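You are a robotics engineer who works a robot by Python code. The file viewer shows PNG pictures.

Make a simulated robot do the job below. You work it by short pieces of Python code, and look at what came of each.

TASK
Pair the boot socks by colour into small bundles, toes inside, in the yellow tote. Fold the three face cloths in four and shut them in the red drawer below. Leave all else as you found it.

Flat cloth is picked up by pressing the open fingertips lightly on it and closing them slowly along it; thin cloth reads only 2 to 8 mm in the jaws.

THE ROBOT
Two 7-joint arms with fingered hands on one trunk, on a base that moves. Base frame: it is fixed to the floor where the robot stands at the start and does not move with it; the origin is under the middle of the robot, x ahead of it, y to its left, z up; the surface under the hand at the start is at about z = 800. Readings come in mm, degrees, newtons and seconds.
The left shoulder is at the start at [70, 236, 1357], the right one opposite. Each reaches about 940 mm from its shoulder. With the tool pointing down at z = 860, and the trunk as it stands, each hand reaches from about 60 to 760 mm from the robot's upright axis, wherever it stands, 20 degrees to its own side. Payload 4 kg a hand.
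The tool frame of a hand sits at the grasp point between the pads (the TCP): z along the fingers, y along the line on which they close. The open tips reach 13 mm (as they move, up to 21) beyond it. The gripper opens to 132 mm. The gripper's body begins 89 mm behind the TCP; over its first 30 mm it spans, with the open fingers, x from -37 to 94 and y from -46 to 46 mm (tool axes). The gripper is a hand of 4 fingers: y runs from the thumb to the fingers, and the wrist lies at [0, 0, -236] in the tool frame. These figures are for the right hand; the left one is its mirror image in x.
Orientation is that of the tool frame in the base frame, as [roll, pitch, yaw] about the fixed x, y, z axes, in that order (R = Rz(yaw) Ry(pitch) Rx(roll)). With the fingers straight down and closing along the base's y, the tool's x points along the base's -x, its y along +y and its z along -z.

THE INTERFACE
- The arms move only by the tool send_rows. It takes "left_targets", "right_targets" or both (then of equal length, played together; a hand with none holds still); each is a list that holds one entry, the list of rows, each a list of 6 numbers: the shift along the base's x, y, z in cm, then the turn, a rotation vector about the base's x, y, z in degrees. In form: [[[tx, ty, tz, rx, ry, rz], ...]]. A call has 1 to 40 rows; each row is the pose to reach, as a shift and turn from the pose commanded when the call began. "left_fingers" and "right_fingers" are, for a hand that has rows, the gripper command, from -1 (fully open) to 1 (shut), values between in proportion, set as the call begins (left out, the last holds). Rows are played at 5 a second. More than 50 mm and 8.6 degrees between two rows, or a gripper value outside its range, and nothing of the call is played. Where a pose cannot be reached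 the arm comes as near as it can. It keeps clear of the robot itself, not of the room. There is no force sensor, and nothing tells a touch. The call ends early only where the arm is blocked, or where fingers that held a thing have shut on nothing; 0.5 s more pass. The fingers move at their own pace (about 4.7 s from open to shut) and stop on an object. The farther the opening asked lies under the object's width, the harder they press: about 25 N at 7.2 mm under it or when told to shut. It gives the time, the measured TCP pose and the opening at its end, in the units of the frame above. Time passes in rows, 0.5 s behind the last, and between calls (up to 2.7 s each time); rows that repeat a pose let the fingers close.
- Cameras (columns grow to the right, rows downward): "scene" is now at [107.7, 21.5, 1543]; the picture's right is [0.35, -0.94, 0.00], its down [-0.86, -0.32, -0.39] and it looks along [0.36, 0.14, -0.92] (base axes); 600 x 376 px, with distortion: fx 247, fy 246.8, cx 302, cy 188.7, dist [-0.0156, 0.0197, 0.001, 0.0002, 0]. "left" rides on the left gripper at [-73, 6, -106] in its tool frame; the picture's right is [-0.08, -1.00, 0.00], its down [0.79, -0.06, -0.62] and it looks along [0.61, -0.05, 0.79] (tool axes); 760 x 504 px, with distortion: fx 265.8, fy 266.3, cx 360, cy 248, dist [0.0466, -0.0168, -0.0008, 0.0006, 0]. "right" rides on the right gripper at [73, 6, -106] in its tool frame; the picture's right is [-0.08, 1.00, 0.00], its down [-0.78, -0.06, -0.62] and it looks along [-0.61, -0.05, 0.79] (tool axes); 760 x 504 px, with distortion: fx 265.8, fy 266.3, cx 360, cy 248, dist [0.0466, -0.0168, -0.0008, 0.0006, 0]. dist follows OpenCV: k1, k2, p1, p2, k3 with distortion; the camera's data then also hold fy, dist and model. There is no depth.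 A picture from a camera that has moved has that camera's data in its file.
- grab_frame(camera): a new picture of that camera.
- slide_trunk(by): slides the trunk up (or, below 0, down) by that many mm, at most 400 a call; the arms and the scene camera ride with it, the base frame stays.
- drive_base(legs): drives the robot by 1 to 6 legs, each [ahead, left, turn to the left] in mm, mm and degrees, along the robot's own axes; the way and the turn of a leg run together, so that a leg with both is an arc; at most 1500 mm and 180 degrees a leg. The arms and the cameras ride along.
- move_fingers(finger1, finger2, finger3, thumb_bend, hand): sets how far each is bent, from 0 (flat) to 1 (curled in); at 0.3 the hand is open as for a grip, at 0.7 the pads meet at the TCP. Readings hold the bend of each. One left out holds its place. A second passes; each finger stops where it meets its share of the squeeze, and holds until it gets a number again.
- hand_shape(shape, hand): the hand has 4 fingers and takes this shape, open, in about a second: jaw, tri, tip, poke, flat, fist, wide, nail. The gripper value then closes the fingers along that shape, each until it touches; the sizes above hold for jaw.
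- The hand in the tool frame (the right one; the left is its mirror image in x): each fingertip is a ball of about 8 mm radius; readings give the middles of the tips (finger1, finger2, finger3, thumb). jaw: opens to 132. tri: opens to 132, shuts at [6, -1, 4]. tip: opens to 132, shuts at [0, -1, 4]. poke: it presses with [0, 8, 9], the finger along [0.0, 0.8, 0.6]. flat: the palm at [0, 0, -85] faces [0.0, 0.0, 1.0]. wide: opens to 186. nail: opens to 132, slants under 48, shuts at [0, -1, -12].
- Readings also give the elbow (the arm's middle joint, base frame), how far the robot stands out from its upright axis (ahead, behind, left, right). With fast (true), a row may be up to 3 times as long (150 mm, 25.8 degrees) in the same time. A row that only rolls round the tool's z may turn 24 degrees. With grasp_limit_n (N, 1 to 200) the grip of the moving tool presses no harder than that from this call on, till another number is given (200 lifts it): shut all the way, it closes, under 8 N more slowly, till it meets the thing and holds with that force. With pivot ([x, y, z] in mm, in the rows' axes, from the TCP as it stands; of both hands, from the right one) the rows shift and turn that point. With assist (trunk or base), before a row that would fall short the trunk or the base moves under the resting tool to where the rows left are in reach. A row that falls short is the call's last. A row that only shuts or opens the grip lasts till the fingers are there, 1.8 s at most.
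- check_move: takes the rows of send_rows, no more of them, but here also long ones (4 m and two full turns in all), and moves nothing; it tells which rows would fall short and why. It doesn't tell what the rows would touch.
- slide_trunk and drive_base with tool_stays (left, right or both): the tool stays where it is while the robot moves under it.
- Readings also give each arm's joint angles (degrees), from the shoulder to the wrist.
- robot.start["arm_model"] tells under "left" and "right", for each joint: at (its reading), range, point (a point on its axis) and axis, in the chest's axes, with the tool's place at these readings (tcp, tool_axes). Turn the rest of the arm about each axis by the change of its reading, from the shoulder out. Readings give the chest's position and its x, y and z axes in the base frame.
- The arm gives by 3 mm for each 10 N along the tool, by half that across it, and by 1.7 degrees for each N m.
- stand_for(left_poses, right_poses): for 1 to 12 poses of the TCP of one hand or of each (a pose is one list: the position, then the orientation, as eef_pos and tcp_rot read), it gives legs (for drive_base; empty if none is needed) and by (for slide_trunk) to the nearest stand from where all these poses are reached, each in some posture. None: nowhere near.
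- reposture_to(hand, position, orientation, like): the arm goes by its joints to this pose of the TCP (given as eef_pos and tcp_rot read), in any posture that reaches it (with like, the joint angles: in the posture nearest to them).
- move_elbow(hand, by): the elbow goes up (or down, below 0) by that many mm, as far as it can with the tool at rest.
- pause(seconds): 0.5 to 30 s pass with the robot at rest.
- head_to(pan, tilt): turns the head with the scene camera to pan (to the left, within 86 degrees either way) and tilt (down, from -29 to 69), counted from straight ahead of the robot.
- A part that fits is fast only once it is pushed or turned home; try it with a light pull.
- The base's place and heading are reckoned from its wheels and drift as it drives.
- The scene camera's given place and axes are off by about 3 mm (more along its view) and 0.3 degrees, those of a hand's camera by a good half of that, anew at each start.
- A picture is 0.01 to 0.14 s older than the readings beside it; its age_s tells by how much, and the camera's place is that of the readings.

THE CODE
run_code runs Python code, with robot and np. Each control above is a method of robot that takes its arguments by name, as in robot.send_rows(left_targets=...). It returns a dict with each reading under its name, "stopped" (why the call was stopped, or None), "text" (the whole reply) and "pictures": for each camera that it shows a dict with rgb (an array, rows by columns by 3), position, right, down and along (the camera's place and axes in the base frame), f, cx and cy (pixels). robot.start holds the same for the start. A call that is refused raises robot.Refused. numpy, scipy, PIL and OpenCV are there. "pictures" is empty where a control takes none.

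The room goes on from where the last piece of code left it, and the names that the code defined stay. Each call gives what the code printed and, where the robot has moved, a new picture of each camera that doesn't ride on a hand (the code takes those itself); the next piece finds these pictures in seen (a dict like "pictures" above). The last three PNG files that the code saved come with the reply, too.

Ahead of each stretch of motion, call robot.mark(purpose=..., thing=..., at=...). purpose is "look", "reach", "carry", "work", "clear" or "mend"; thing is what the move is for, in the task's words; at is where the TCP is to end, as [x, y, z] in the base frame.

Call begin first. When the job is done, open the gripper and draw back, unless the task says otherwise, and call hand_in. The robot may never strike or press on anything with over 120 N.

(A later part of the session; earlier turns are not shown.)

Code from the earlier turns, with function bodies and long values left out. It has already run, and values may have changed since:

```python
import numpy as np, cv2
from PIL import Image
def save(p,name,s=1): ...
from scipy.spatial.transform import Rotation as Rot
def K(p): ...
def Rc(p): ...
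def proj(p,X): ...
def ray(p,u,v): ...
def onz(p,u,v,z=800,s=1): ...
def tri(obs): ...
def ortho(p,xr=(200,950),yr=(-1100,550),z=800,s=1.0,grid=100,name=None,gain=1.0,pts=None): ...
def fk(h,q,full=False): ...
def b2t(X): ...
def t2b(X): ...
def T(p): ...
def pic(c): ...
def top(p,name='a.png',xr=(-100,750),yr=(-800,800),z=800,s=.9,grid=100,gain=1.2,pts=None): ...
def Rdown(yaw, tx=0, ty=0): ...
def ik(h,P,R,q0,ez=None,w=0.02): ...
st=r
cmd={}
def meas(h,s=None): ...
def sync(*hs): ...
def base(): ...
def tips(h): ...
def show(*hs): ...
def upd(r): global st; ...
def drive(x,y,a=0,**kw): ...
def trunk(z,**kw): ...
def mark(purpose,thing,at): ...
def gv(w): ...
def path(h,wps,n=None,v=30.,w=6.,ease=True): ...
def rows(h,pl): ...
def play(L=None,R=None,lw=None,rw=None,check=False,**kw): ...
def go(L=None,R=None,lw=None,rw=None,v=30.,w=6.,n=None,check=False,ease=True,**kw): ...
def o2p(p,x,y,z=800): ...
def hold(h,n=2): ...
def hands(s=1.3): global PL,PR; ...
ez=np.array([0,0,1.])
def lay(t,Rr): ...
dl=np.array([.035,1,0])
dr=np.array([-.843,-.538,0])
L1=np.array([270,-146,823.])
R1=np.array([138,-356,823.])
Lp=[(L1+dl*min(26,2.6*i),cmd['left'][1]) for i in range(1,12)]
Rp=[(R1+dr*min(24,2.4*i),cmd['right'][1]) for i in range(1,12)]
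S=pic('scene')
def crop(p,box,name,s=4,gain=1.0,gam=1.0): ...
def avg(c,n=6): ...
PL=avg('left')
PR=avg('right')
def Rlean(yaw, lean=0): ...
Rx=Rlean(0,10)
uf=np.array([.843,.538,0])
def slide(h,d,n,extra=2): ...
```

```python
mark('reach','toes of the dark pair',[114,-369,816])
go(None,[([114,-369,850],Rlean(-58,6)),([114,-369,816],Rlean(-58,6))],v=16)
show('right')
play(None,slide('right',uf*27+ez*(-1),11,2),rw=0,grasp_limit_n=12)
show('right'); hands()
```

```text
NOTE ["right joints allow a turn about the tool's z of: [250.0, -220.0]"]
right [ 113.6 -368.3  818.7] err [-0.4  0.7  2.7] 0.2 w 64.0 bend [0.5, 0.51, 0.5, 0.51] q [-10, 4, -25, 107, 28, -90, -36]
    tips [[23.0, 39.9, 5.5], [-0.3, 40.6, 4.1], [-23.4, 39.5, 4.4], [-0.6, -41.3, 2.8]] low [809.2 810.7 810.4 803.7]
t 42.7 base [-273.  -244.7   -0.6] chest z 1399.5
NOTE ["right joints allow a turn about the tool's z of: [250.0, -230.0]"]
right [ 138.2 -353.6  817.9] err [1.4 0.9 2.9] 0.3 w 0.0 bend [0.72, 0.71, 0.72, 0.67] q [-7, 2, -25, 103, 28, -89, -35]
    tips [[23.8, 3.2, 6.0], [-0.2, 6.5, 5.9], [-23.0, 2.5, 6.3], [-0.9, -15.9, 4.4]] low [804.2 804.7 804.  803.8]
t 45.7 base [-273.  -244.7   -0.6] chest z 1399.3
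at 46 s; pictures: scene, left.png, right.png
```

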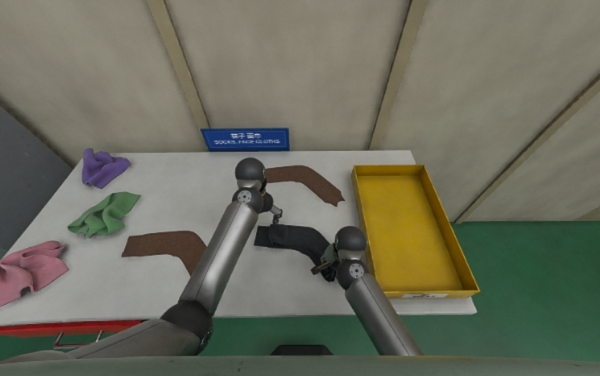

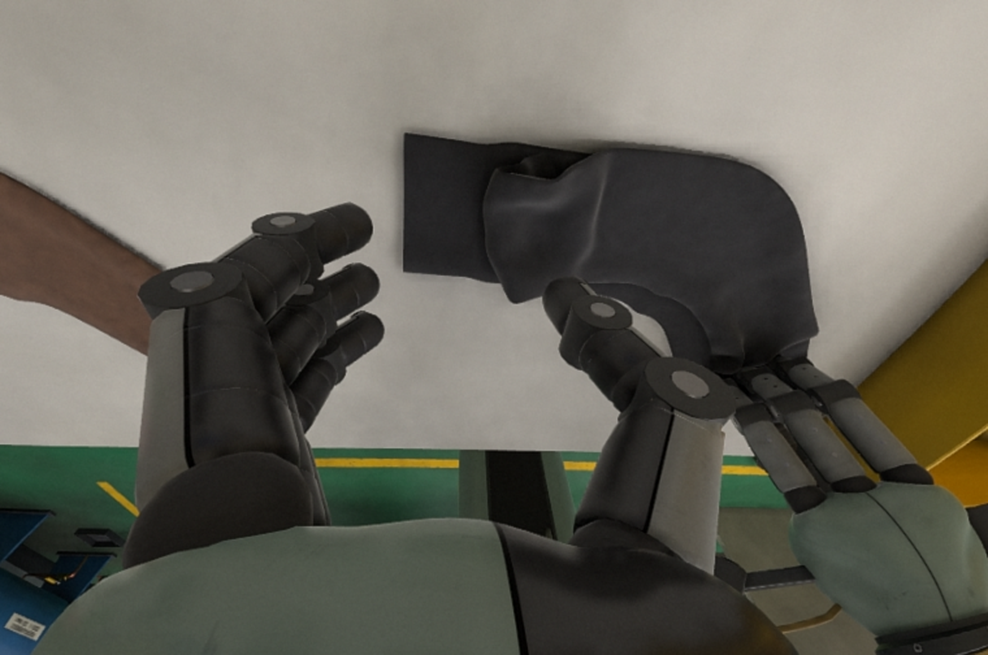

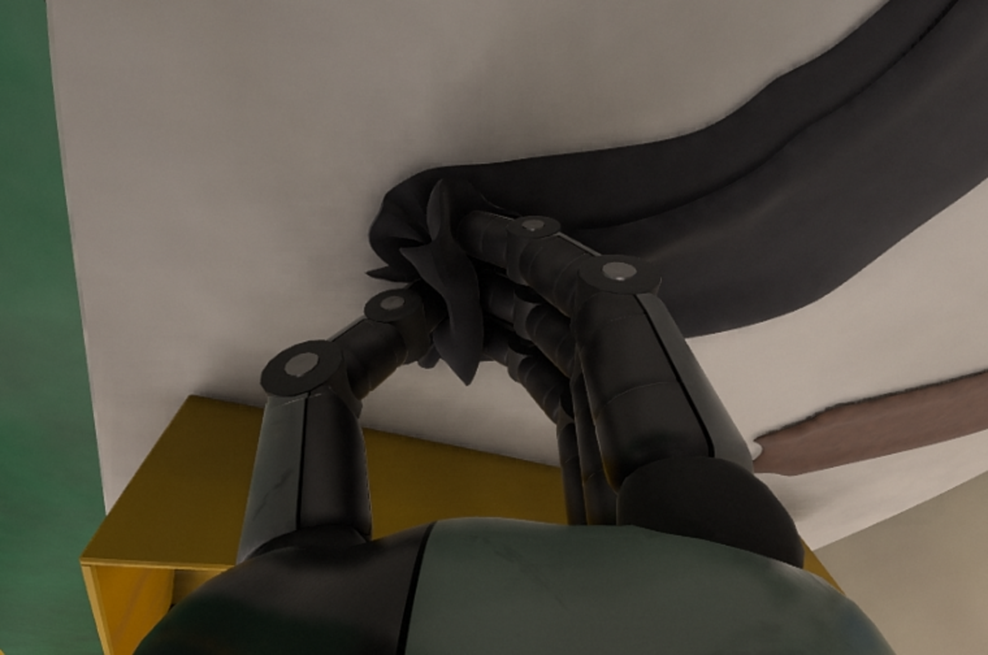

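```python
mark('work','fold the dark toes in',[228,-298,835])
P=cmd['right'][0].copy()
go(None,[(P+uf*10+ez*25,Rlean(-58,5)),(P+uf*45+ez*52,Rlean(-58,0))],v=14)
show('right'); PL=avg('left');PR=avg('right')
crop(PL,(280,70,760,400),'a.png',2.6,2.2);crop(PR,(200,50,700,350),'b.png',2.5,2.6)
```

```text
NOTE ["right joints allow a turn about the tool's z of: [230.0, -160.0]"]
right [ 173.9 -330.3  867.3] err [-0.8 -0.   0.3] 0.1 w 0.0 bend [0.75, 0.7, 0.75, 0.68] q [7, 3, -33, 99, 27, -104, -27]
    tips [[22.8, -5.0, 3.0], [-0.2, 6.5, 5.9], [-23.3, -4.0, 2.8], [-0.3, -13.2, 4.3]] low [856.3 853.4 856.5 855. ]
t 47.6 base [-273.  -244.7   -0.6] chest z 1399.2
at 48 s; pictures: scene, a.png, b.png
```

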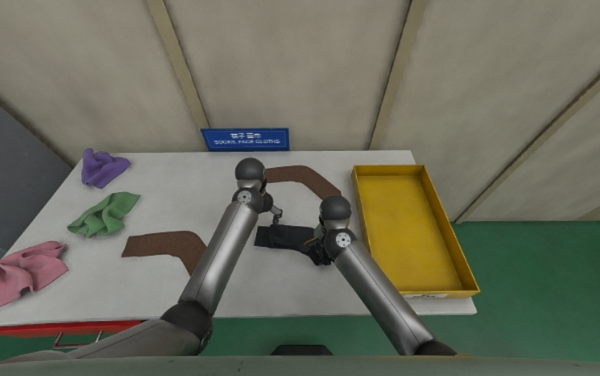

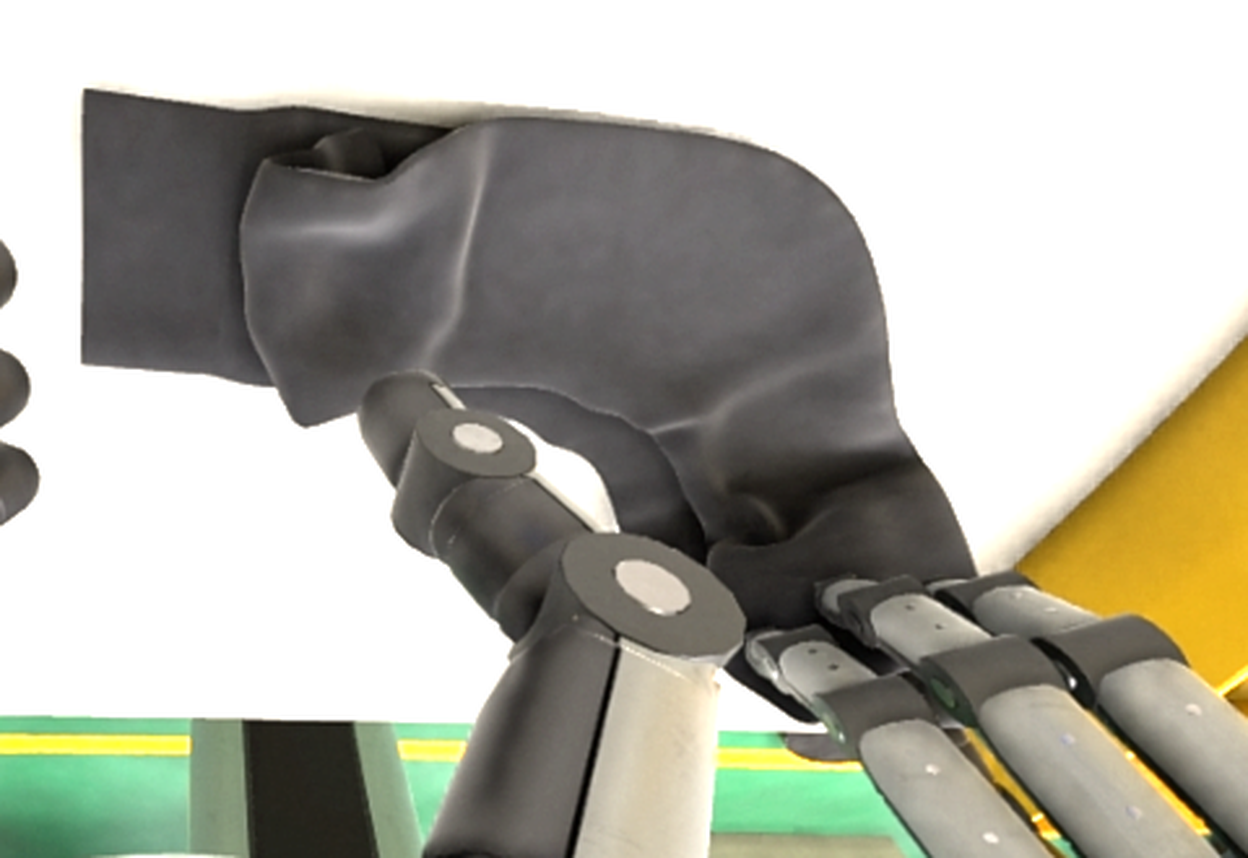

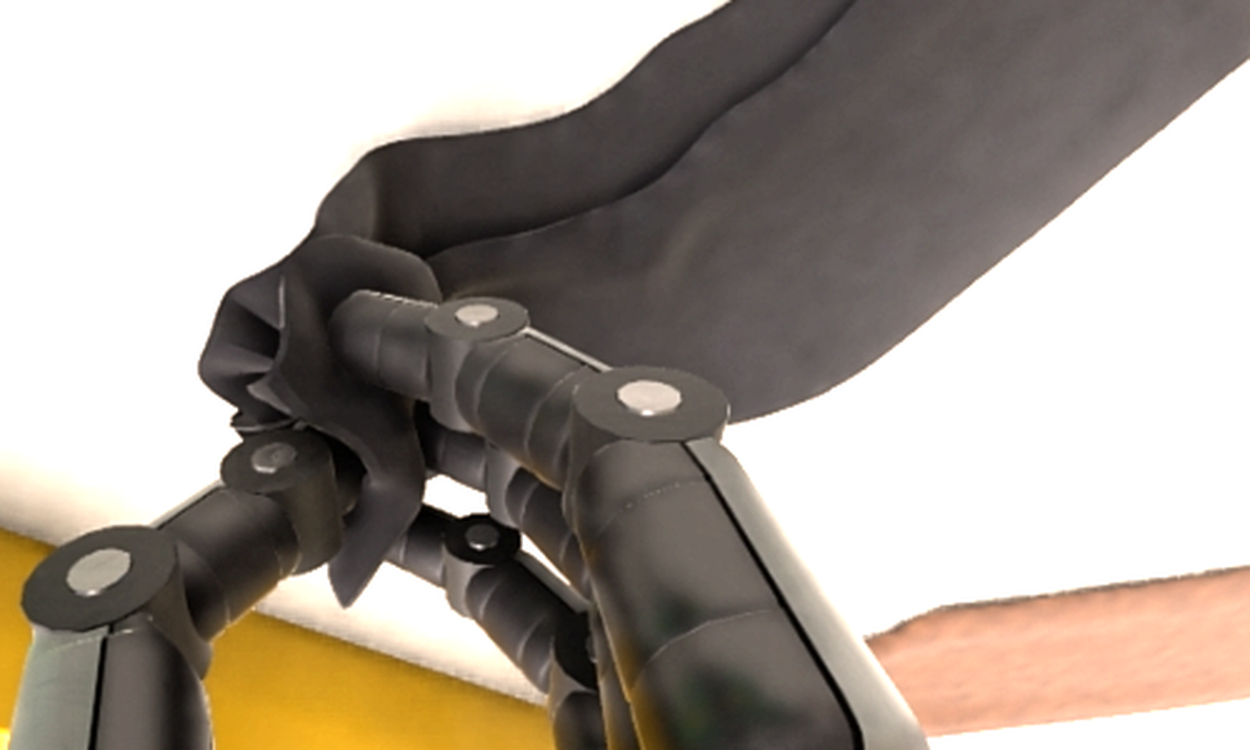

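```python
go(None,[([205,-311,860],Rlean(-58,-5)),([229,-296,834],Rlean(-58,-8))],v=14)
show('right')
mark('clear','dark toes',[190,-320,905])
P,R=cmd['right']
pl=[(P+uf*1.5*i,R) for i in range(1,7)]
cm=cmd['right']; cmd['right']=pl[-1]; pl+=path('right',[(P+uf*9+ez*40,R),([200,-314,905],Rlean(-58,0))],v=16); cmd['right']=cm
play(None,pl,rw=60)
show('right'); PL=avg('left');PR=avg('right')
top(PL,'a.png',xr=(50,350),yr=(-450,-50),s=3,grid=50,gain=2.5,z=812);top(PR,'b.png',xr=(70,370),yr=(-450,-150),s=3.3,grid=50,gain=3.2,z=812);
```

```text
NOTE ["right joints allow a turn about the tool's z of: [110.0, -100.0]"]
right [ 228.8 -295.6  833.8] err [-0.2  0.4 -0.2] 0.1 w 0.0 bend [0.75, 0.7, 0.75, 0.68] q [20, -6, -31, 72, 24, -101, -26]
    tips [[22.8, -5.0, 3.0], [-0.2, 6.5, 5.9], [-23.3, -4.0, 2.8], [-0.3, -13.2, 4.3]] low [823.5 819.1 823.6 823.4]
t 49.4 base [-273.  -244.7   -0.6] chest z 1399.2
NOTE ["right joints allow a turn about the tool's z of: [220.0, -130.0]"]
right [ 199.1 -313.6  905.3] err [-0.9  0.4  0.3] 0.2 w 59.8 bend [0.52, 0.52, 0.52, 0.52] q [13, 2, -35, 97, 29, -109, -26]
    tips [[23.1, 37.8, 5.3], [-0.2, 38.6, 5.0], [-22.9, 38.1, 5.6], [0.5, -40.2, 3.4]] low [891.8 892.2 891.6 894. ]
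t 52.6 base [-273.  -244.7   -0.6] chest z 1400.1
at 53 s; pictures: scene, a.png, b.png
```

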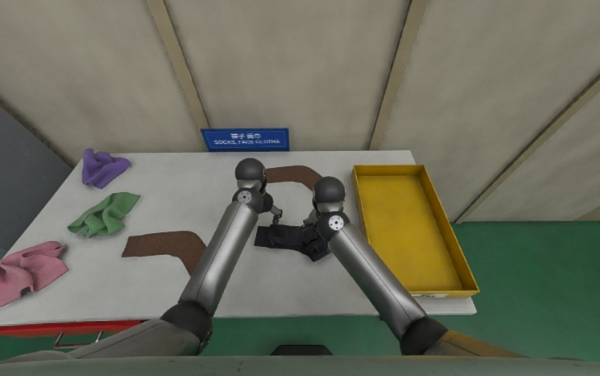

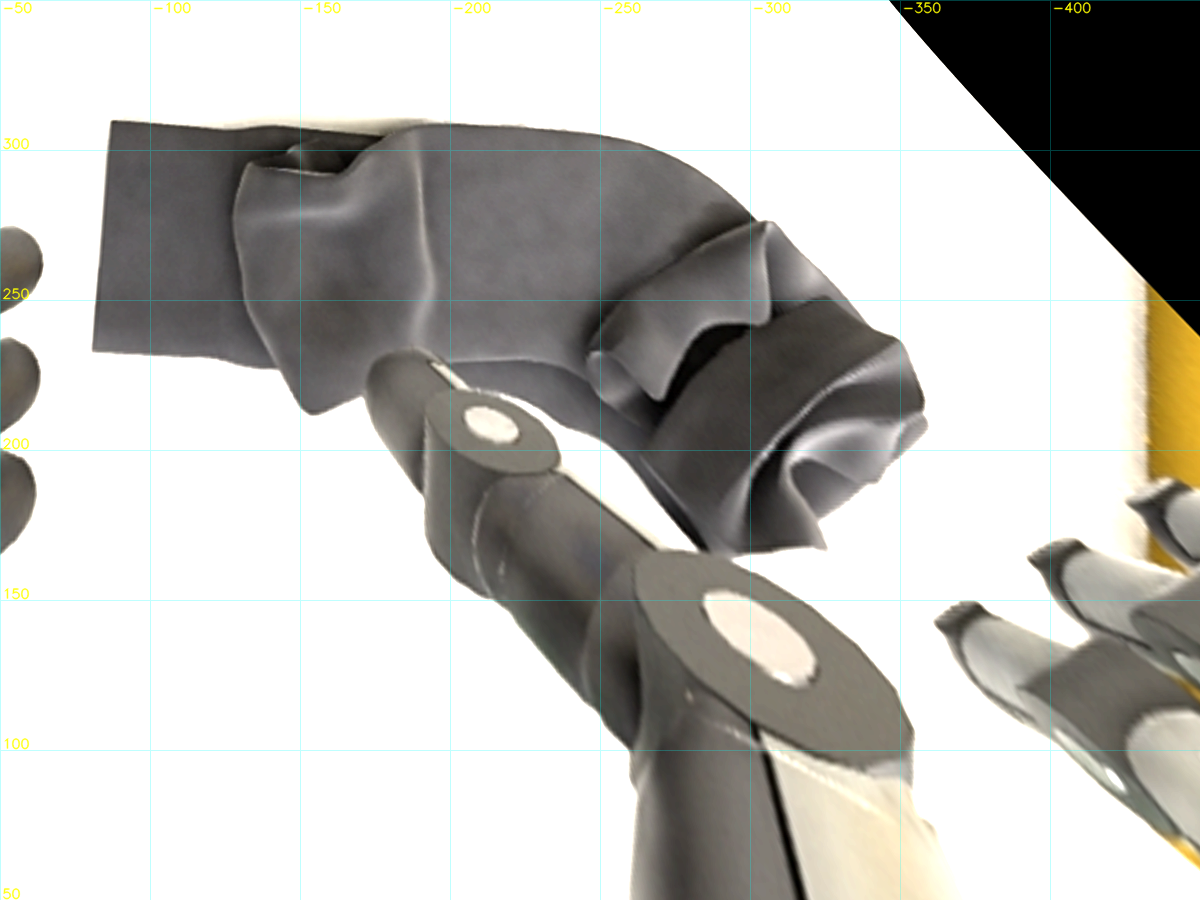

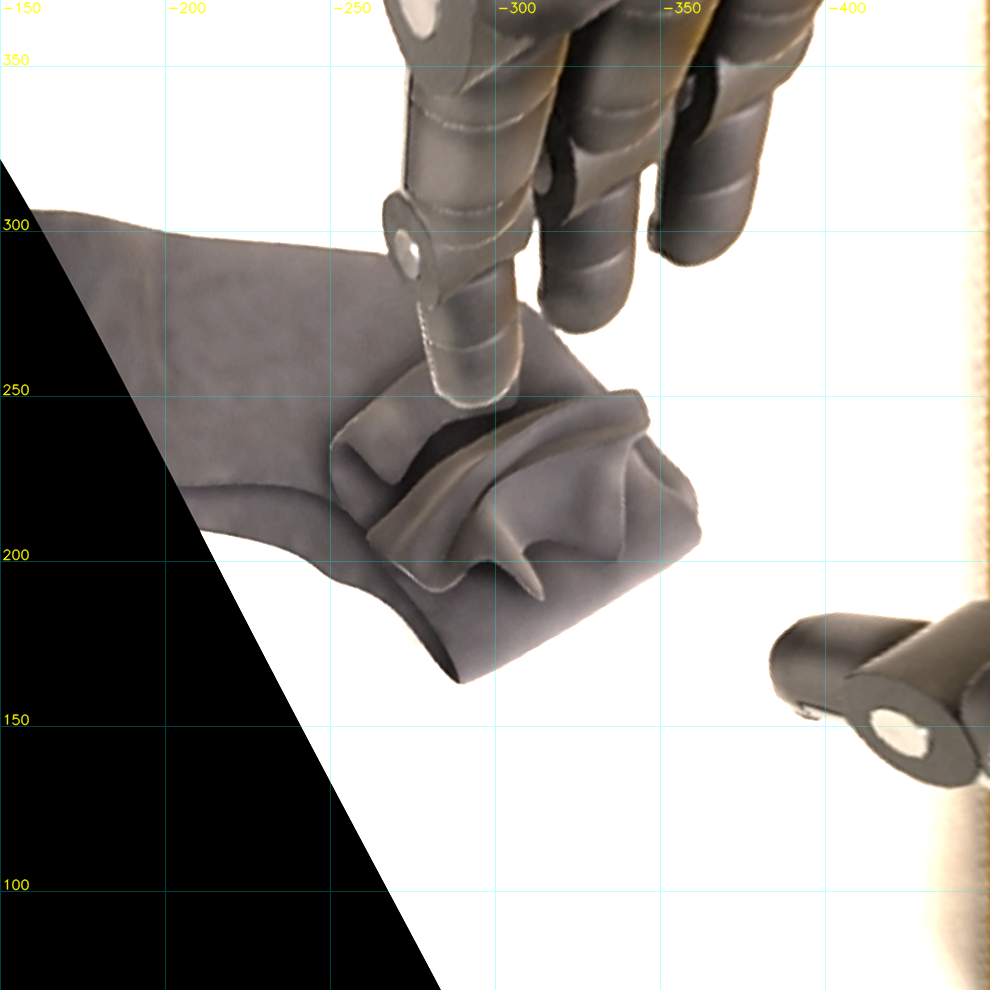

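```python
mark('reach','fold at the dark foot',[186,-326,822])
E=np.array([185,-327,0.])
lean=14
Rg=Rlean(-59,lean)
# thumb centre 13 mm outside the edge, on the table
th=np.array([0,-32,3.5])
Pg=E-uf*14+ez*806.0-Rg@th
print(Pg,Pg+Rg@np.array([0,30,5]))
go([[262,-60,925],[240,90,935]],[(Pg+ez*30,Rg),(Pg,Rg)],rw=44,v=22)
show('right'); PR=pic('right'); crop(PR,(200,50,700,350),'b.png',2.5,2.6)
```

```text
[ 199.1 -319.   817.1] [ 225.1 -303.4  819.5]
NOTE ["left joints allow a turn about the tool's z of: [270.0, -120.0]", "right joints allow a turn about the tool's z of: [10.0, -310.0]"]
right [ 198.3 -318.4  821.7] err [-0.8  0.6  4.6] 0.6 w 43.8 bend [0.57, 0.57, 0.56, 0.57] q [-2, -6, -20, 96, 26, -81, -38]
    tips [[23.8, 30.1, 5.3], [-0.2, 29.9, 5.4], [-23.5, 32.3, 5.0], [0.7, -30.6, 3.5]] low [815.6 815.4 816.3 803.2]
t 56.4 base [-273.1 -244.7   -0.6] chest z 1399.5
at 56 s; pictures: scene, b.png
```

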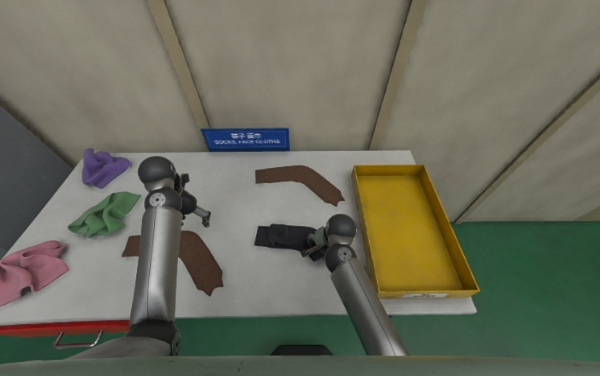

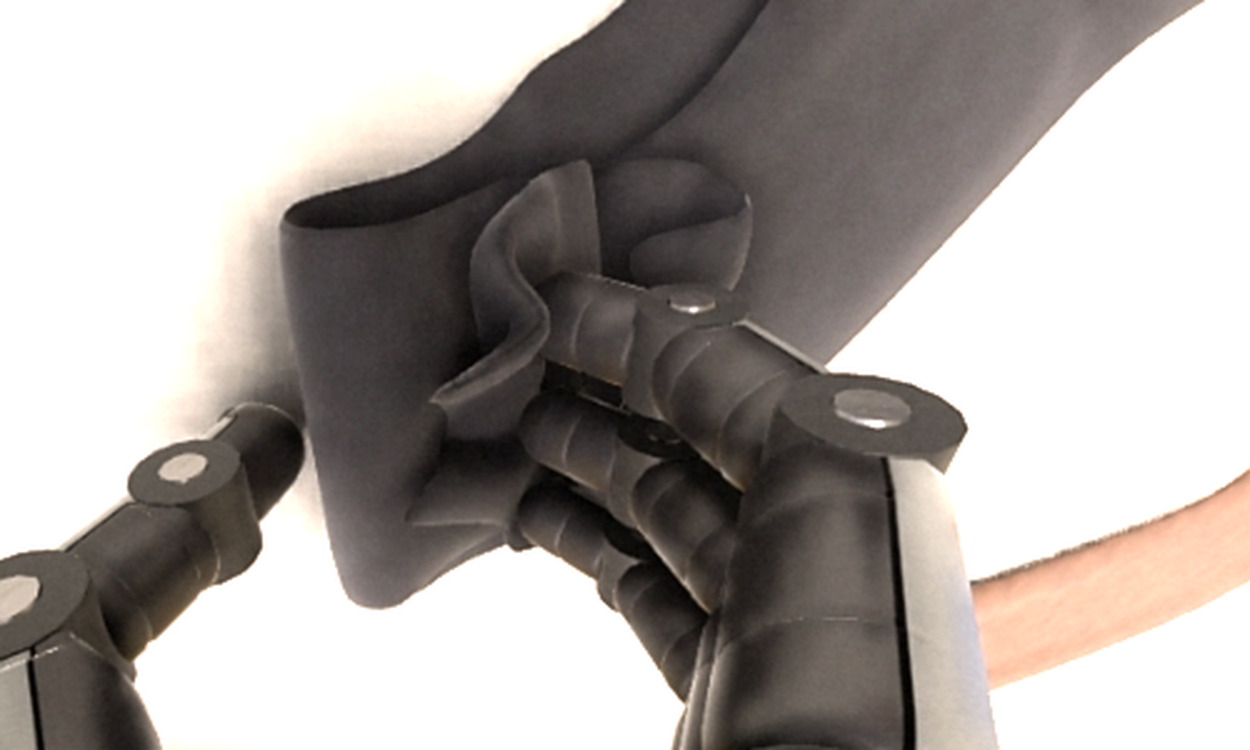

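```python
play(None,slide('right',uf*14+ez*(-2),8,2),rw=0,grasp_limit_n=12)
show('right'); PR=pic('right'); crop(PR,(200,50,700,350),'a.png',2.5,2.6)
mark('work','roll the dark pair over the heel',[256,-222,840])
P=cmd['right'][0].copy()
go(None,[(P+uf*8+ez*28,Rlean(-55,8)),([246,-278,872],Rlean(-35,-12))],v=14)
show('right'); PR=pic('right'); crop(PR,(200,50,700,350),'b.png',2.5,2.6)
S=pic('scene'); top(S,'c.png',xr=(50,450),yr=(-500,0),s=2.4,grid=50,gain=2)
```

```text
NOTE ["right joints allow a turn about the tool's z of: [0.0, -310.0]"]
right [ 211.9 -309.6  819.8] err [1.  1.9 4.7] 0.4 w 6.3 bend [0.69, 0.67, 0.68, 0.68] q [-1, -8, -20, 93, 25, -80, -38]
    tips [[23.1, 8.8, 5.3], [-0.3, 13.2, 7.1], [-22.9, 12.0, 6.0], [0.0, -12.9, 4.1]] low [808.9 808.2 809.  804.6]
t 58.8 base [-273.  -244.7   -0.6] chest z 1399.4
NOTE ["right joints allow a turn about the tool's z of: [260.0, -80.0]"]
right [ 245.3 -277.3  871.9] err [-0.7  0.7 -0.1] 0.2 w 4.9 bend [0.71, 0.67, 0.7, 0.68] q [26, -7, -36, 70, 17, -107, -38]
    tips [[22.9, 7.0, 4.7], [-0.3, 13.2, 7.1], [-23.2, 8.1, 4.0], [0.1, -11.3, 2.5]] low [857.8 854.2 858.4 863.8]
t 61.1 base [-273.  -244.7   -0.6] chest z 1399.3
at 61 s; pictures: scene, a.png, b.png, c.png
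```

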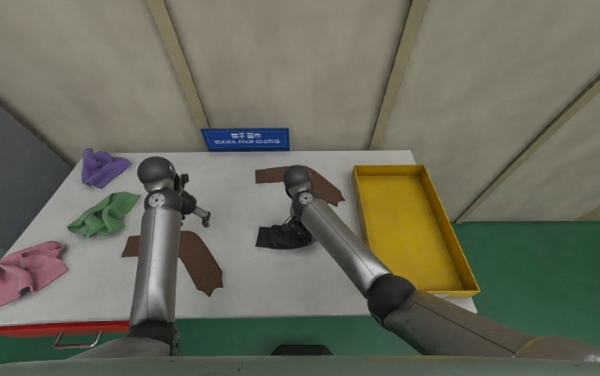

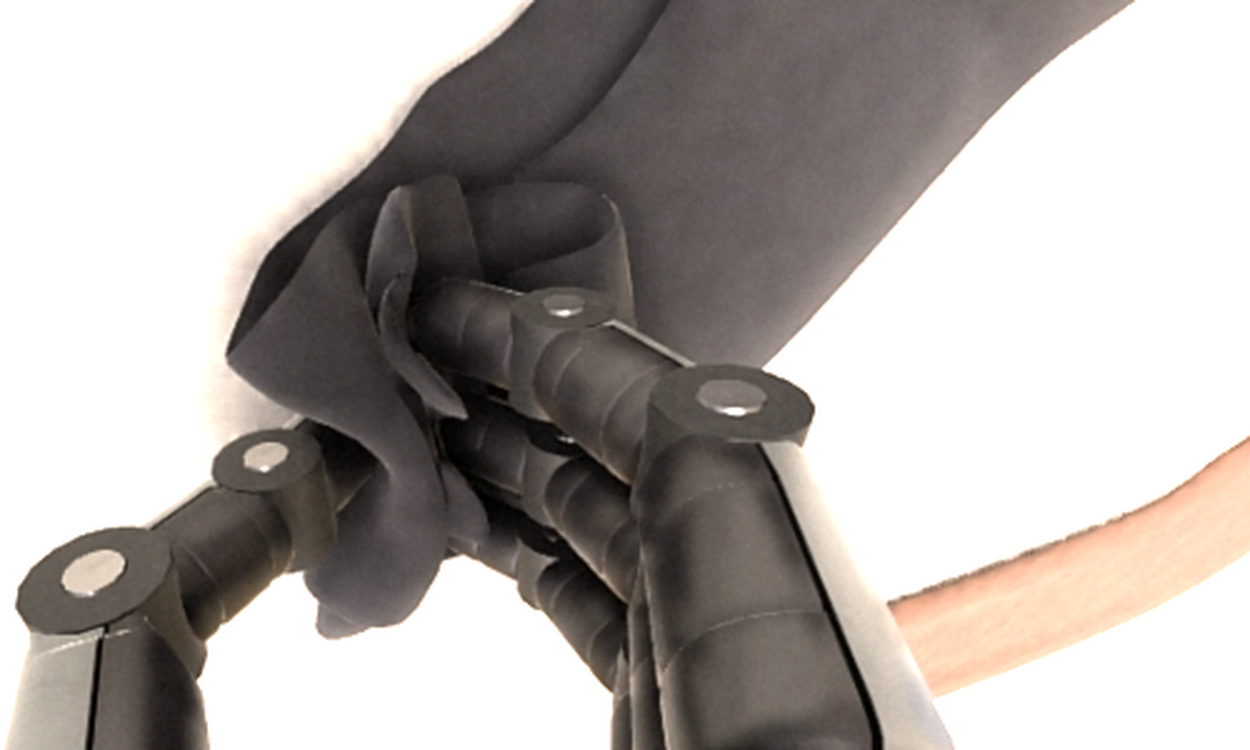

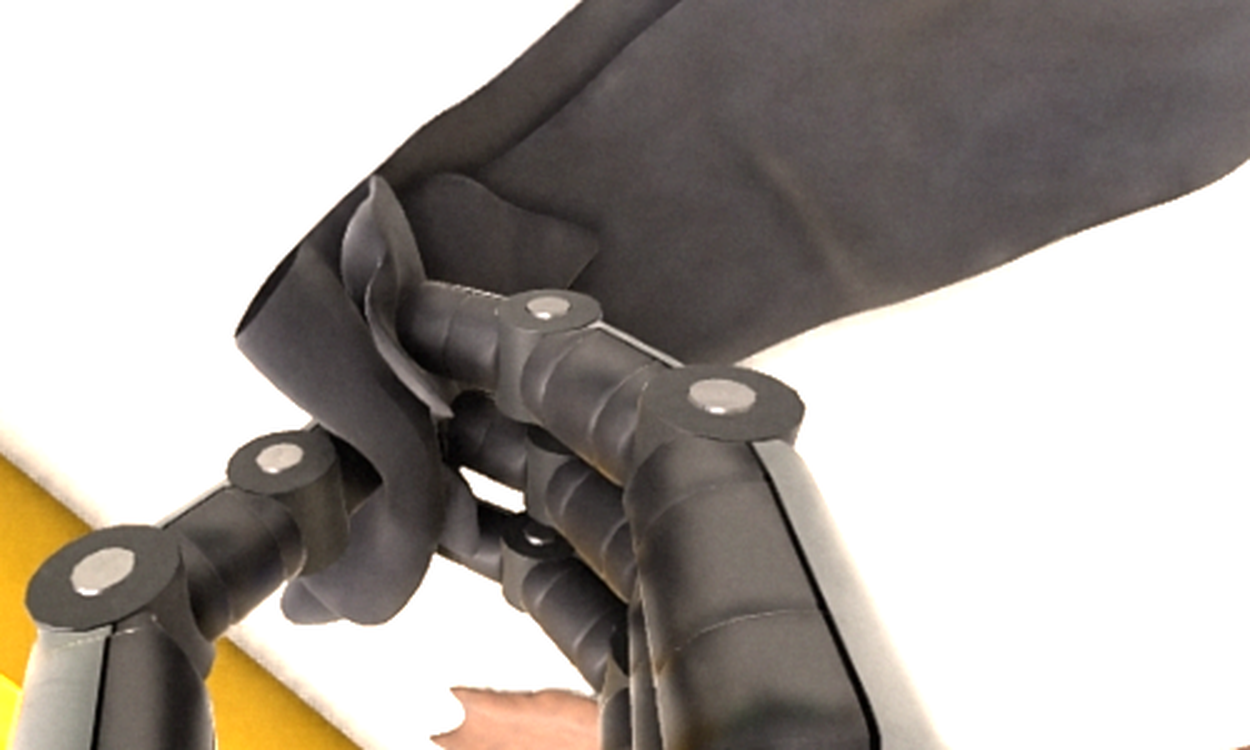

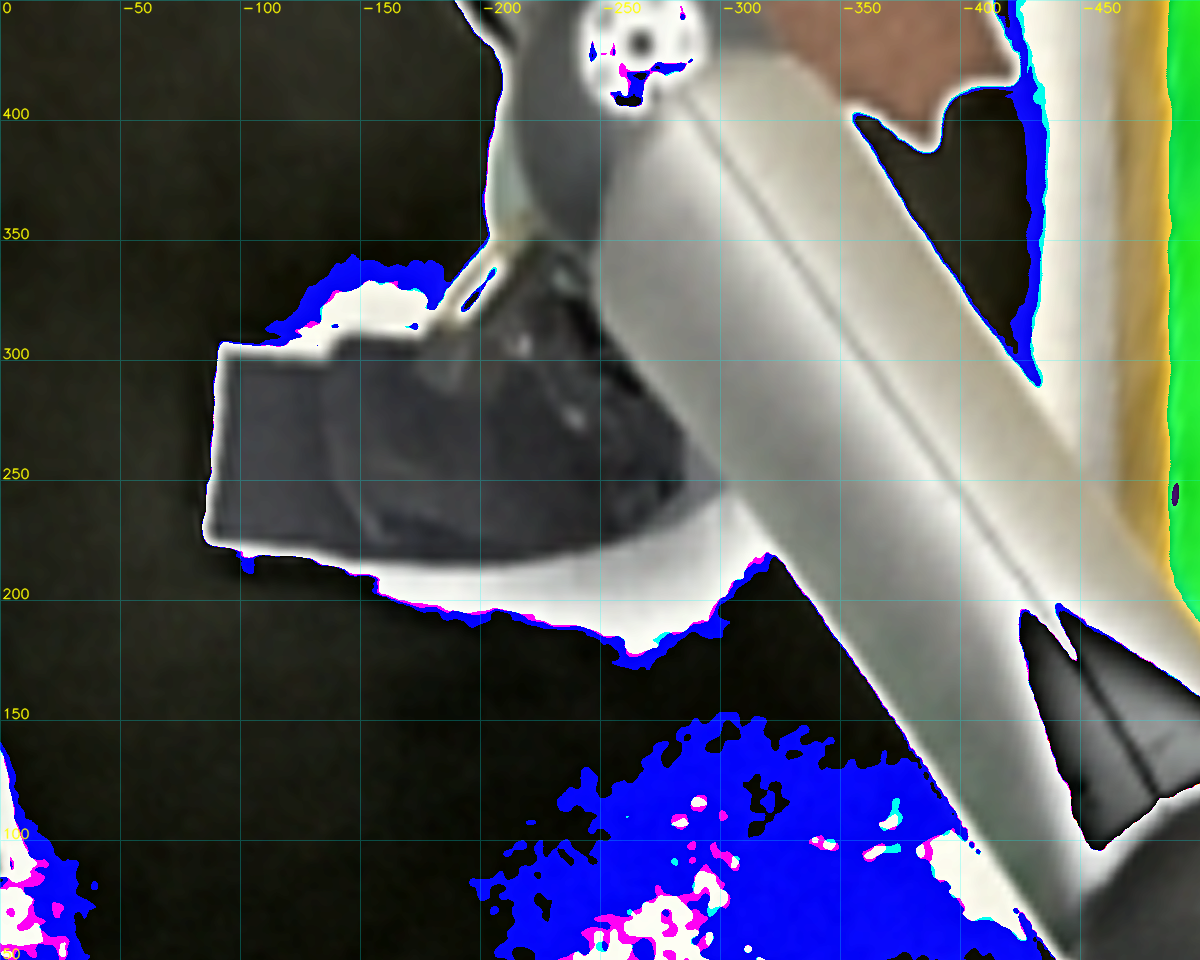

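```python
_o=ortho
def top(p,name='a.png',xr=(-100,750),yr=(-800,800),z=800,s=.9,grid=100,gain=1.2,pts=None):
    return ortho(p,xr,yr,z,s,grid,name,float(gain),pts)
W=[([256,-250,866],Rlean(-15,-30)),([260,-220,838],Rlean(-3,-46))]
if go(None,W,v=14,check=True):
    go(None,W,v=14); show('right'); PR=pic('right'); crop(PR,(200,50,700,350),'b.png',2.5,2.6)
```

```text
right hand would fall short: row 5, 6, 7, 8, 9, 10 (row 5: the arm would meet the robot's body; short by 5.0 mm and 4.0 degrees; no clear posture reaches the last pose from here; it does with the base 141.0 mm ahead and 141.0 to the left and the trunk moved by -150.0; it does with the tool turned by [16.0, -20.0, 15.0] degrees about the base axes; with assist the robot looks for a place from which the rows are in reach)
at 61 s; pictures: scene
```

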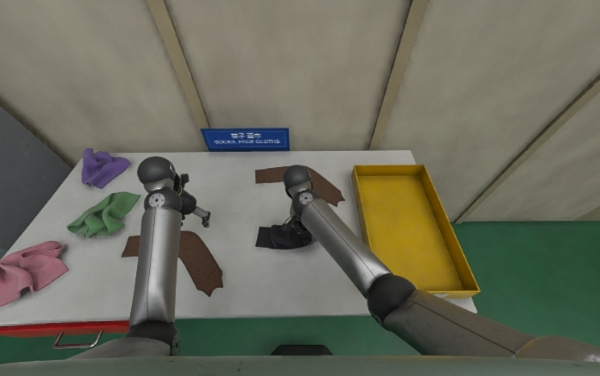

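```python
def Ry(a): return Rot.from_euler('y',a,degrees=True).as_matrix()
def Rxx(a): return Rot.from_euler('x',a,degrees=True).as_matrix()
def Rz(a): return Rot.from_euler('z',a,degrees=True).as_matrix()
for ln,f in [(-25,0),(-30,-10),(-35,-15),(-40,-20),(-45,-25),(-35,-25)]:
    print(ln,f)
    W=[([256,-250,866],Ry(f/2)@Rlean(-15,(ln-12)/2)),([260,-220,838],Ry(f)@Rlean(-3,ln))]
    go(None,W,v=14,check=True)
```

```text
-25 0
right hand would fall short: row 6, 7, 8, 9 (row 6: the arm would meet the robot's body; short by 4.0 mm and 1.0 degrees; the last pose is in reach with the trunk moved by -100.0 mm; with assist the robot looks for a place from which the rows are in reach)
-30 -10
right hand would fall short: row 8, 9 (row 8: the arm would meet the robot's body; short by 11.0 mm and 4.0 degrees; the last pose is in reach with the trunk moved by -50.0 mm; with assist the robot looks for a place from which the rows are in reach)
-35 -15
right hand would fall short: row 8, 9 (row 8: the arm would meet the robot's body; short by 13.0 mm and 5.0 degrees; the last pose is in reach with the trunk moved by -100.0 mm; with assist the robot looks for a place from which the rows are in reach)
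-40 -20
right hand would fall short: row 8, 9, 10 (row 8: the arm would meet the robot's body; short by 8.0 mm and 4.0 degrees; the last pose is in reach with the trunk moved by -100.0 mm; with assist the robot looks for a place from which the rows are in reach)
-45 -25
right hand would fall short: row 8, 9, 10 (row 8: the arm would meet the robot's body; short by 13.0 mm and 7.0 degrees; no clear posture reaches the last pose from here; it does with the base 71.0 mm ahead and 71.0 to the left; it does with the tool turned by [13.0, -4.0, 6.0] degrees about the base axes; with assist the robot looks for a place from which the rows are in reach)
-35 -25
right hand would fall short: row 10 (row 10: the arm would meet the robot's body; short by 8.0 mm and 3.0 degrees; the last pose is in reach with the trunk moved by -50.0 mm; with assist the robot looks for a place from which the rows are in reach)
at 61 s; pictures: scene
```

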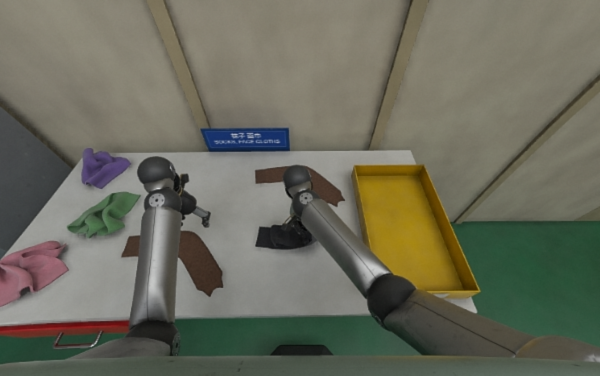

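```python
def chain(h,*segs):
    """segs: (waypoints, n or None, v) or ready lists; builds one row list"""
    cm=cmd[h]; pl=[]
    for s in segs:
        q=s(h) if callable(s) else path(h,s[0],**(s[1] if len(s)>1 else {}))
        pl+=q; cmd[h]=pl[-1]
    cmd[h]=cm; return pl
W=[([256,-250,866],Ry(-5)@Rlean(-15,-18)),([260,-222,838],Ry(-10)@Rlean(-3,-22))]
rel=[([[261,-176,838]],),]
pl=chain('right',(W,dict(v=14)),([([261,-176,839],Ry(-10)@Rlean(-3,-10))],dict(n=9,ease=False)),([([262,-160,875],Ry(-5)@Rlean(-3,-4)),([264,-130,905],Rlean(-3,0))],dict(v=18)))
if play(None,pl,check=True):
    play(None,pl[:-14] if False else path('right',W,v=14)); show('right')
    mark('clear','dark roll',[264,-130,905])
    play(None,chain('right',([([261,-176,839],Ry(-10)@Rlean(-3,-10))],dict(n=9,ease=False)),([([262,-160,875],Ry(-5)@Rlean(-3,-4)),([264,-130,905],Rlean(-3,0))],dict(v=18))),rw=56)
    show('right'); PR=avg('right'); S=avg('scene')
    top(PR,'b.png',xr=(150,380),yr=(-350,-30),s=3.6,grid=50,gain=3.0,z=812); top(S,'c.png',xr=(50,450),yr=(-500,0),s=2.4,grid=50,gain=1.7)
```

```text
right hand would fall short: row 18 (row 18: the arm would meet the robot's body; short by 7.0 mm and 1.0 degrees; another posture of the arm reaches the last pose; with assist the robot looks for a place from which the rows are in reach)
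at 61 s; pictures: scene
```

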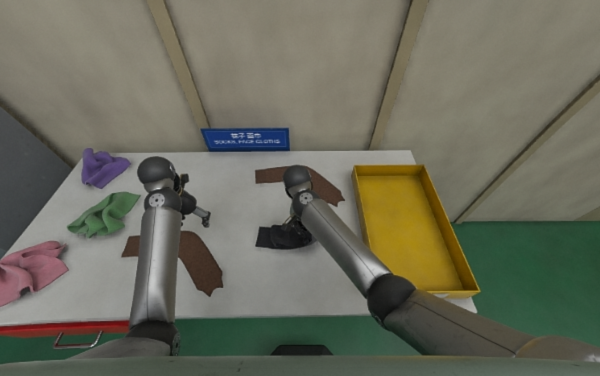

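```python
W=[([256,-250,866],Ry(-5)@Rlean(-15,-18)),([260,-222,838],Ry(-10)@Rlean(-3,-21))]
segs=[([([261,-178,839],Ry(-10)@Rlean(-3,-4))],dict(n=9,ease=False)),([([262,-165,875],Ry(-5)@Rlean(-3,0)),([264,-150,905],Rlean(-3,3))],dict(v=18))]
if play(None,chain('right',(W,dict(v=14)),*segs),check=True):
    go(None,W,v=14); show('right')
    mark('clear','dark roll',[264,-150,905])
    play(None,chain('right',*segs),rw=56)
    show('right'); PR=avg('right'); S=avg('scene')
    top(PR,'b.png',xr=(150,380),yr=(-350,-30),s=3.6,grid=50,gain=3.0,z=812); top(S,'c.png',xr=(50,450),yr=(-500,0),s=2.4,grid=50,gain=1.7)
```

```text
right hand would fall short: row 19 (row 19: the arm would meet the robot's body; short by 16.0 mm and 3.0 degrees; another posture of the arm reaches the last pose; with assist the robot looks for a place from which the rows are in reach)
at 61 s; pictures: scene
```

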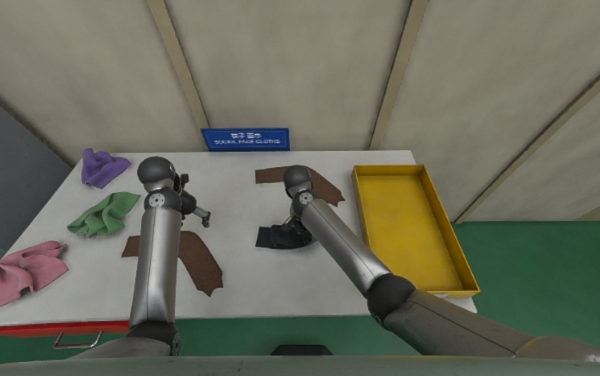

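```python
go(None,W,v=14); show('right')
PR=pic('right'); crop(PR,(200,50,700,350),'b.png',2.5,2.6)
print(st['right_elbow'])
play(None,chain('right',*segs),check=True)
```

```text
NOTE ["right joints allow a turn about the tool's z of: [30.0, -210.0]"]
right [ 258.9 -222.4  838. ] err [-1.1 -0.4 -0. ] 0.2 w 4.5 bend [0.71, 0.66, 0.7, 0.69] q [31, -10, -55, 58, 7, -95, -41]
    tips [[22.9, 7.0, 4.7], [-0.3, 13.2, 7.1], [-23.2, 8.1, 4.0], [0.1, -11.3, 2.5]] low [819.4 819.  827.5 831.6]
t 63.8 base [-273.  -244.7   -0.6] chest z 1399.3
[37.9, -631.8, 1120.1]
every row is in reach
at 64 s; pictures: scene, b.png
```

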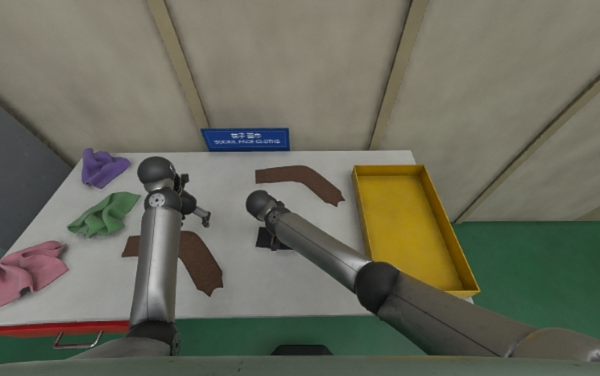

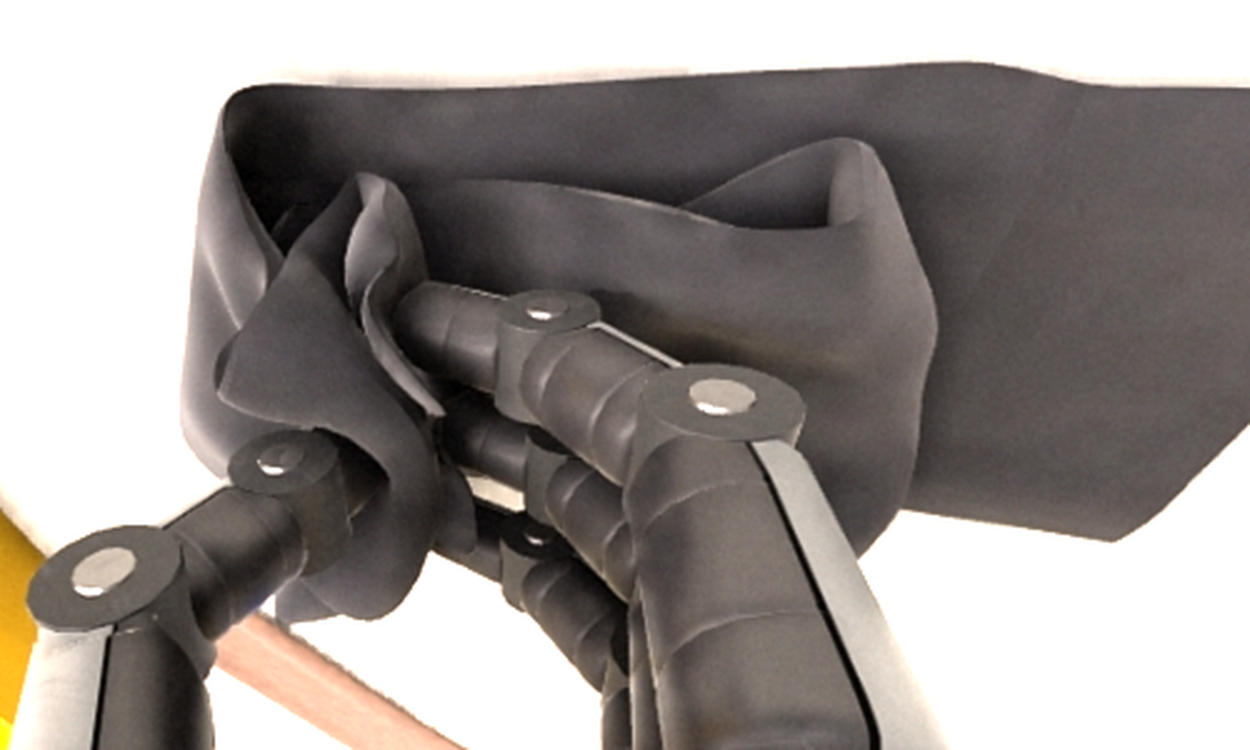

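```python
segs=[([([261,-180,842],Ry(-8)@Rlean(-3,-6))],dict(n=9,ease=False)),([([262,-165,875],Ry(-5)@Rlean(-3,0)),([264,-150,905],Rlean(-3,3))],dict(v=18))]
mark('clear','dark roll',[264,-150,905])
play(None,chain('right',*segs),rw=50)
show('right'); PR=avg('right'); S=avg('scene')
top(PR,'b.png',xr=(150,380),yr=(-350,-30),s=3.6,grid=50,gain=3.0,z=812); top(S,'c.png',xr=(50,450),yr=(-500,0),s=2.4,grid=50,gain=1.7)
```

```text
NOTE ["right joints allow a turn about the tool's z of: [10.0, -270.0]"]
right [ 263.8 -149.8  904.4] err [-0.2  0.2 -0.6] 0.1 w 49.7 bend [0.55, 0.55, 0.55, 0.55] q [45, -16, -29, 44, -82, -77, 26]
    tips [[22.6, 32.9, 3.9], [-0.2, 33.1, 5.1], [-22.8, 33.7, 5.2], [0.3, -34.7, 3.6]] low [894.3 893.1 893.  890.9]
t 68.7 base [-273.  -244.7   -0.6] chest z 1399.6
at 69 s; pictures: scene, b.png, c.png
```

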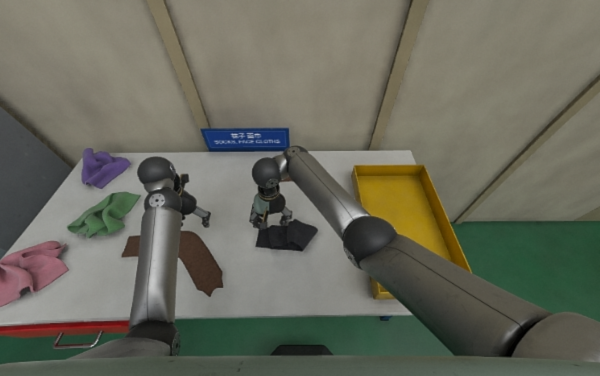

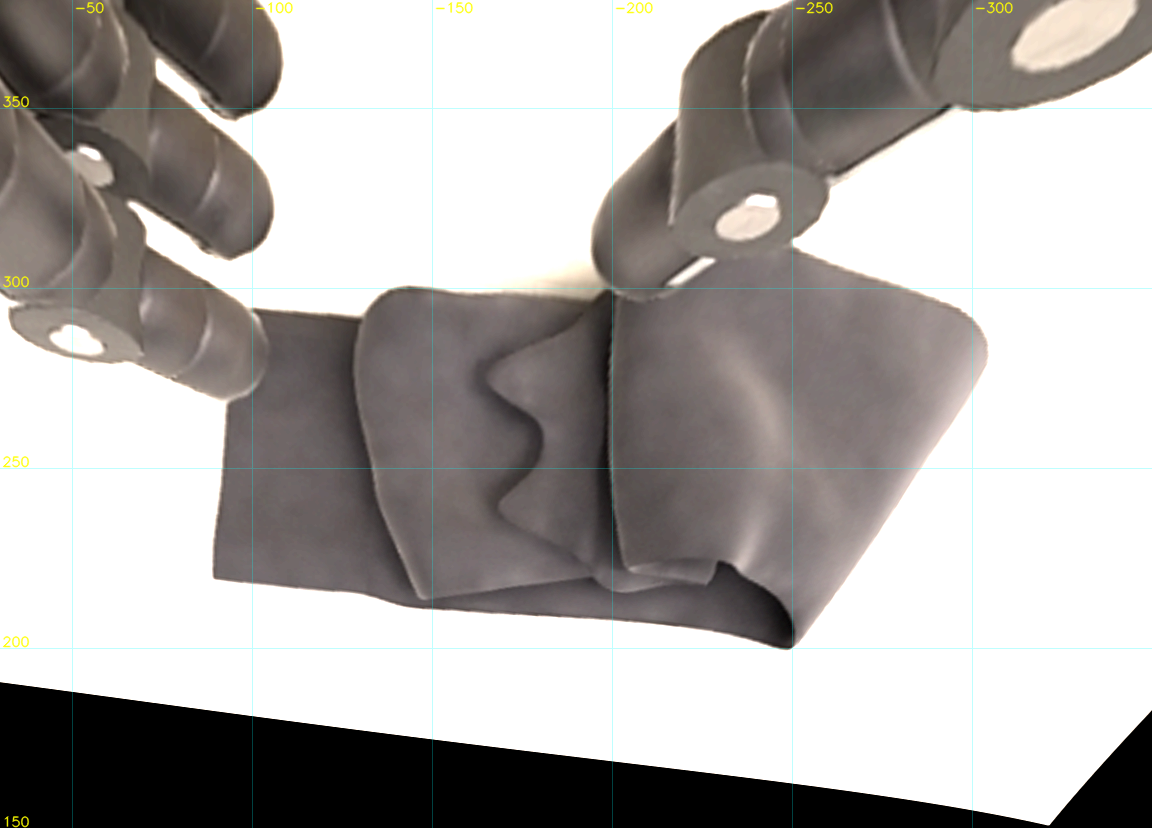

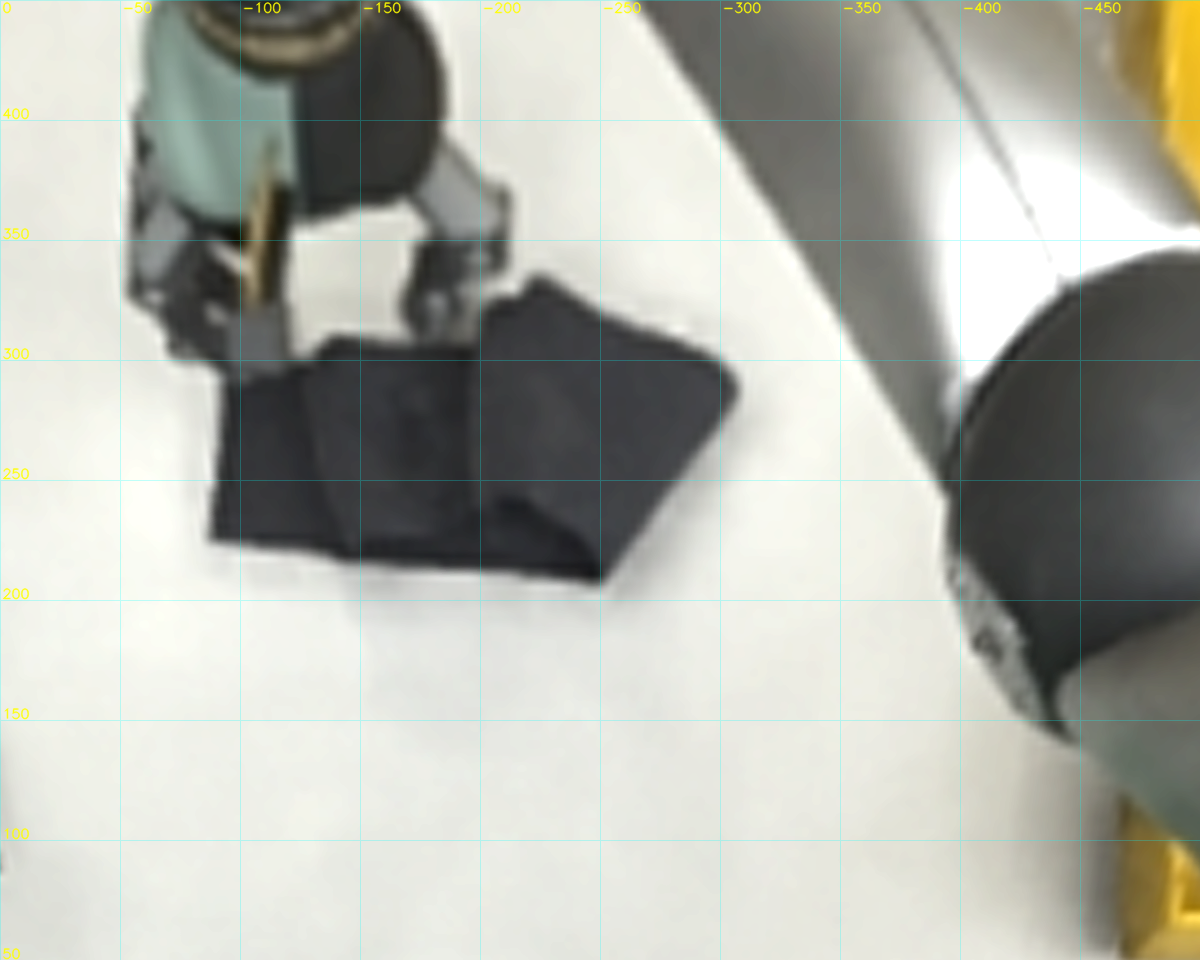

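```python
mark('reach','cuff of the dark pair',[258,-103,813])
L=[([250,-20,900],Rdown(-2)),([258,-103,850],Rdown(-3)),([258,-103,824],Rdown(-3))]
R=[([240,-300,925],Rlean(-10,3)),([200,-420,935],Rlean(-20,3))]
if go(L,R,check=True):
    go(L,R,lw=24,v=24)
    show(); PL=avg('left'); top(PL,'a.png',xr=(150,380),yr=(-300,-30),s=3.6,grid=50,gain=2.5,z=803,pts=tips('left'))
```

```text
every row is in reach
NOTE ["left joints allow a turn about the tool's z of: [340.0, -140.0]", "right joints allow a turn about the tool's z of: [90.0, -270.0]"]
left [ 256.9 -102.7  823.8] err [-1.1  0.3 -0.2] 0.3 w 23.4 bend [0.63, 0.63, 0.63, 0.63] q [13, -2, -14, 81, 16, -94, 86]
    tips [[-23.0, 20.5, 4.7], [-0.7, 19.5, 5.3], [23.0, 20.0, 5.4], [0.3, -21.3, 5.0]] low [811.2 810.5 810.4 810.8]
right [ 199.2 -419.4  935.4] err [-0.8  0.6  0.4] 0.2 w 49.7 bend [0.55, 0.55, 0.55, 0.55] q [81, 38, -106, 104, -68, -12, 84]
    tips [[22.6, 32.9, 3.9], [-0.2, 33.1, 5.1], [-22.8, 33.7, 5.2], [0.3, -34.7, 3.6]] low [925.1 923.9 923.9 922.1]
t 74.8 base [-273.  -244.7   -0.6] chest z 1399.7
at 75 s; pictures: scene, a.png
```

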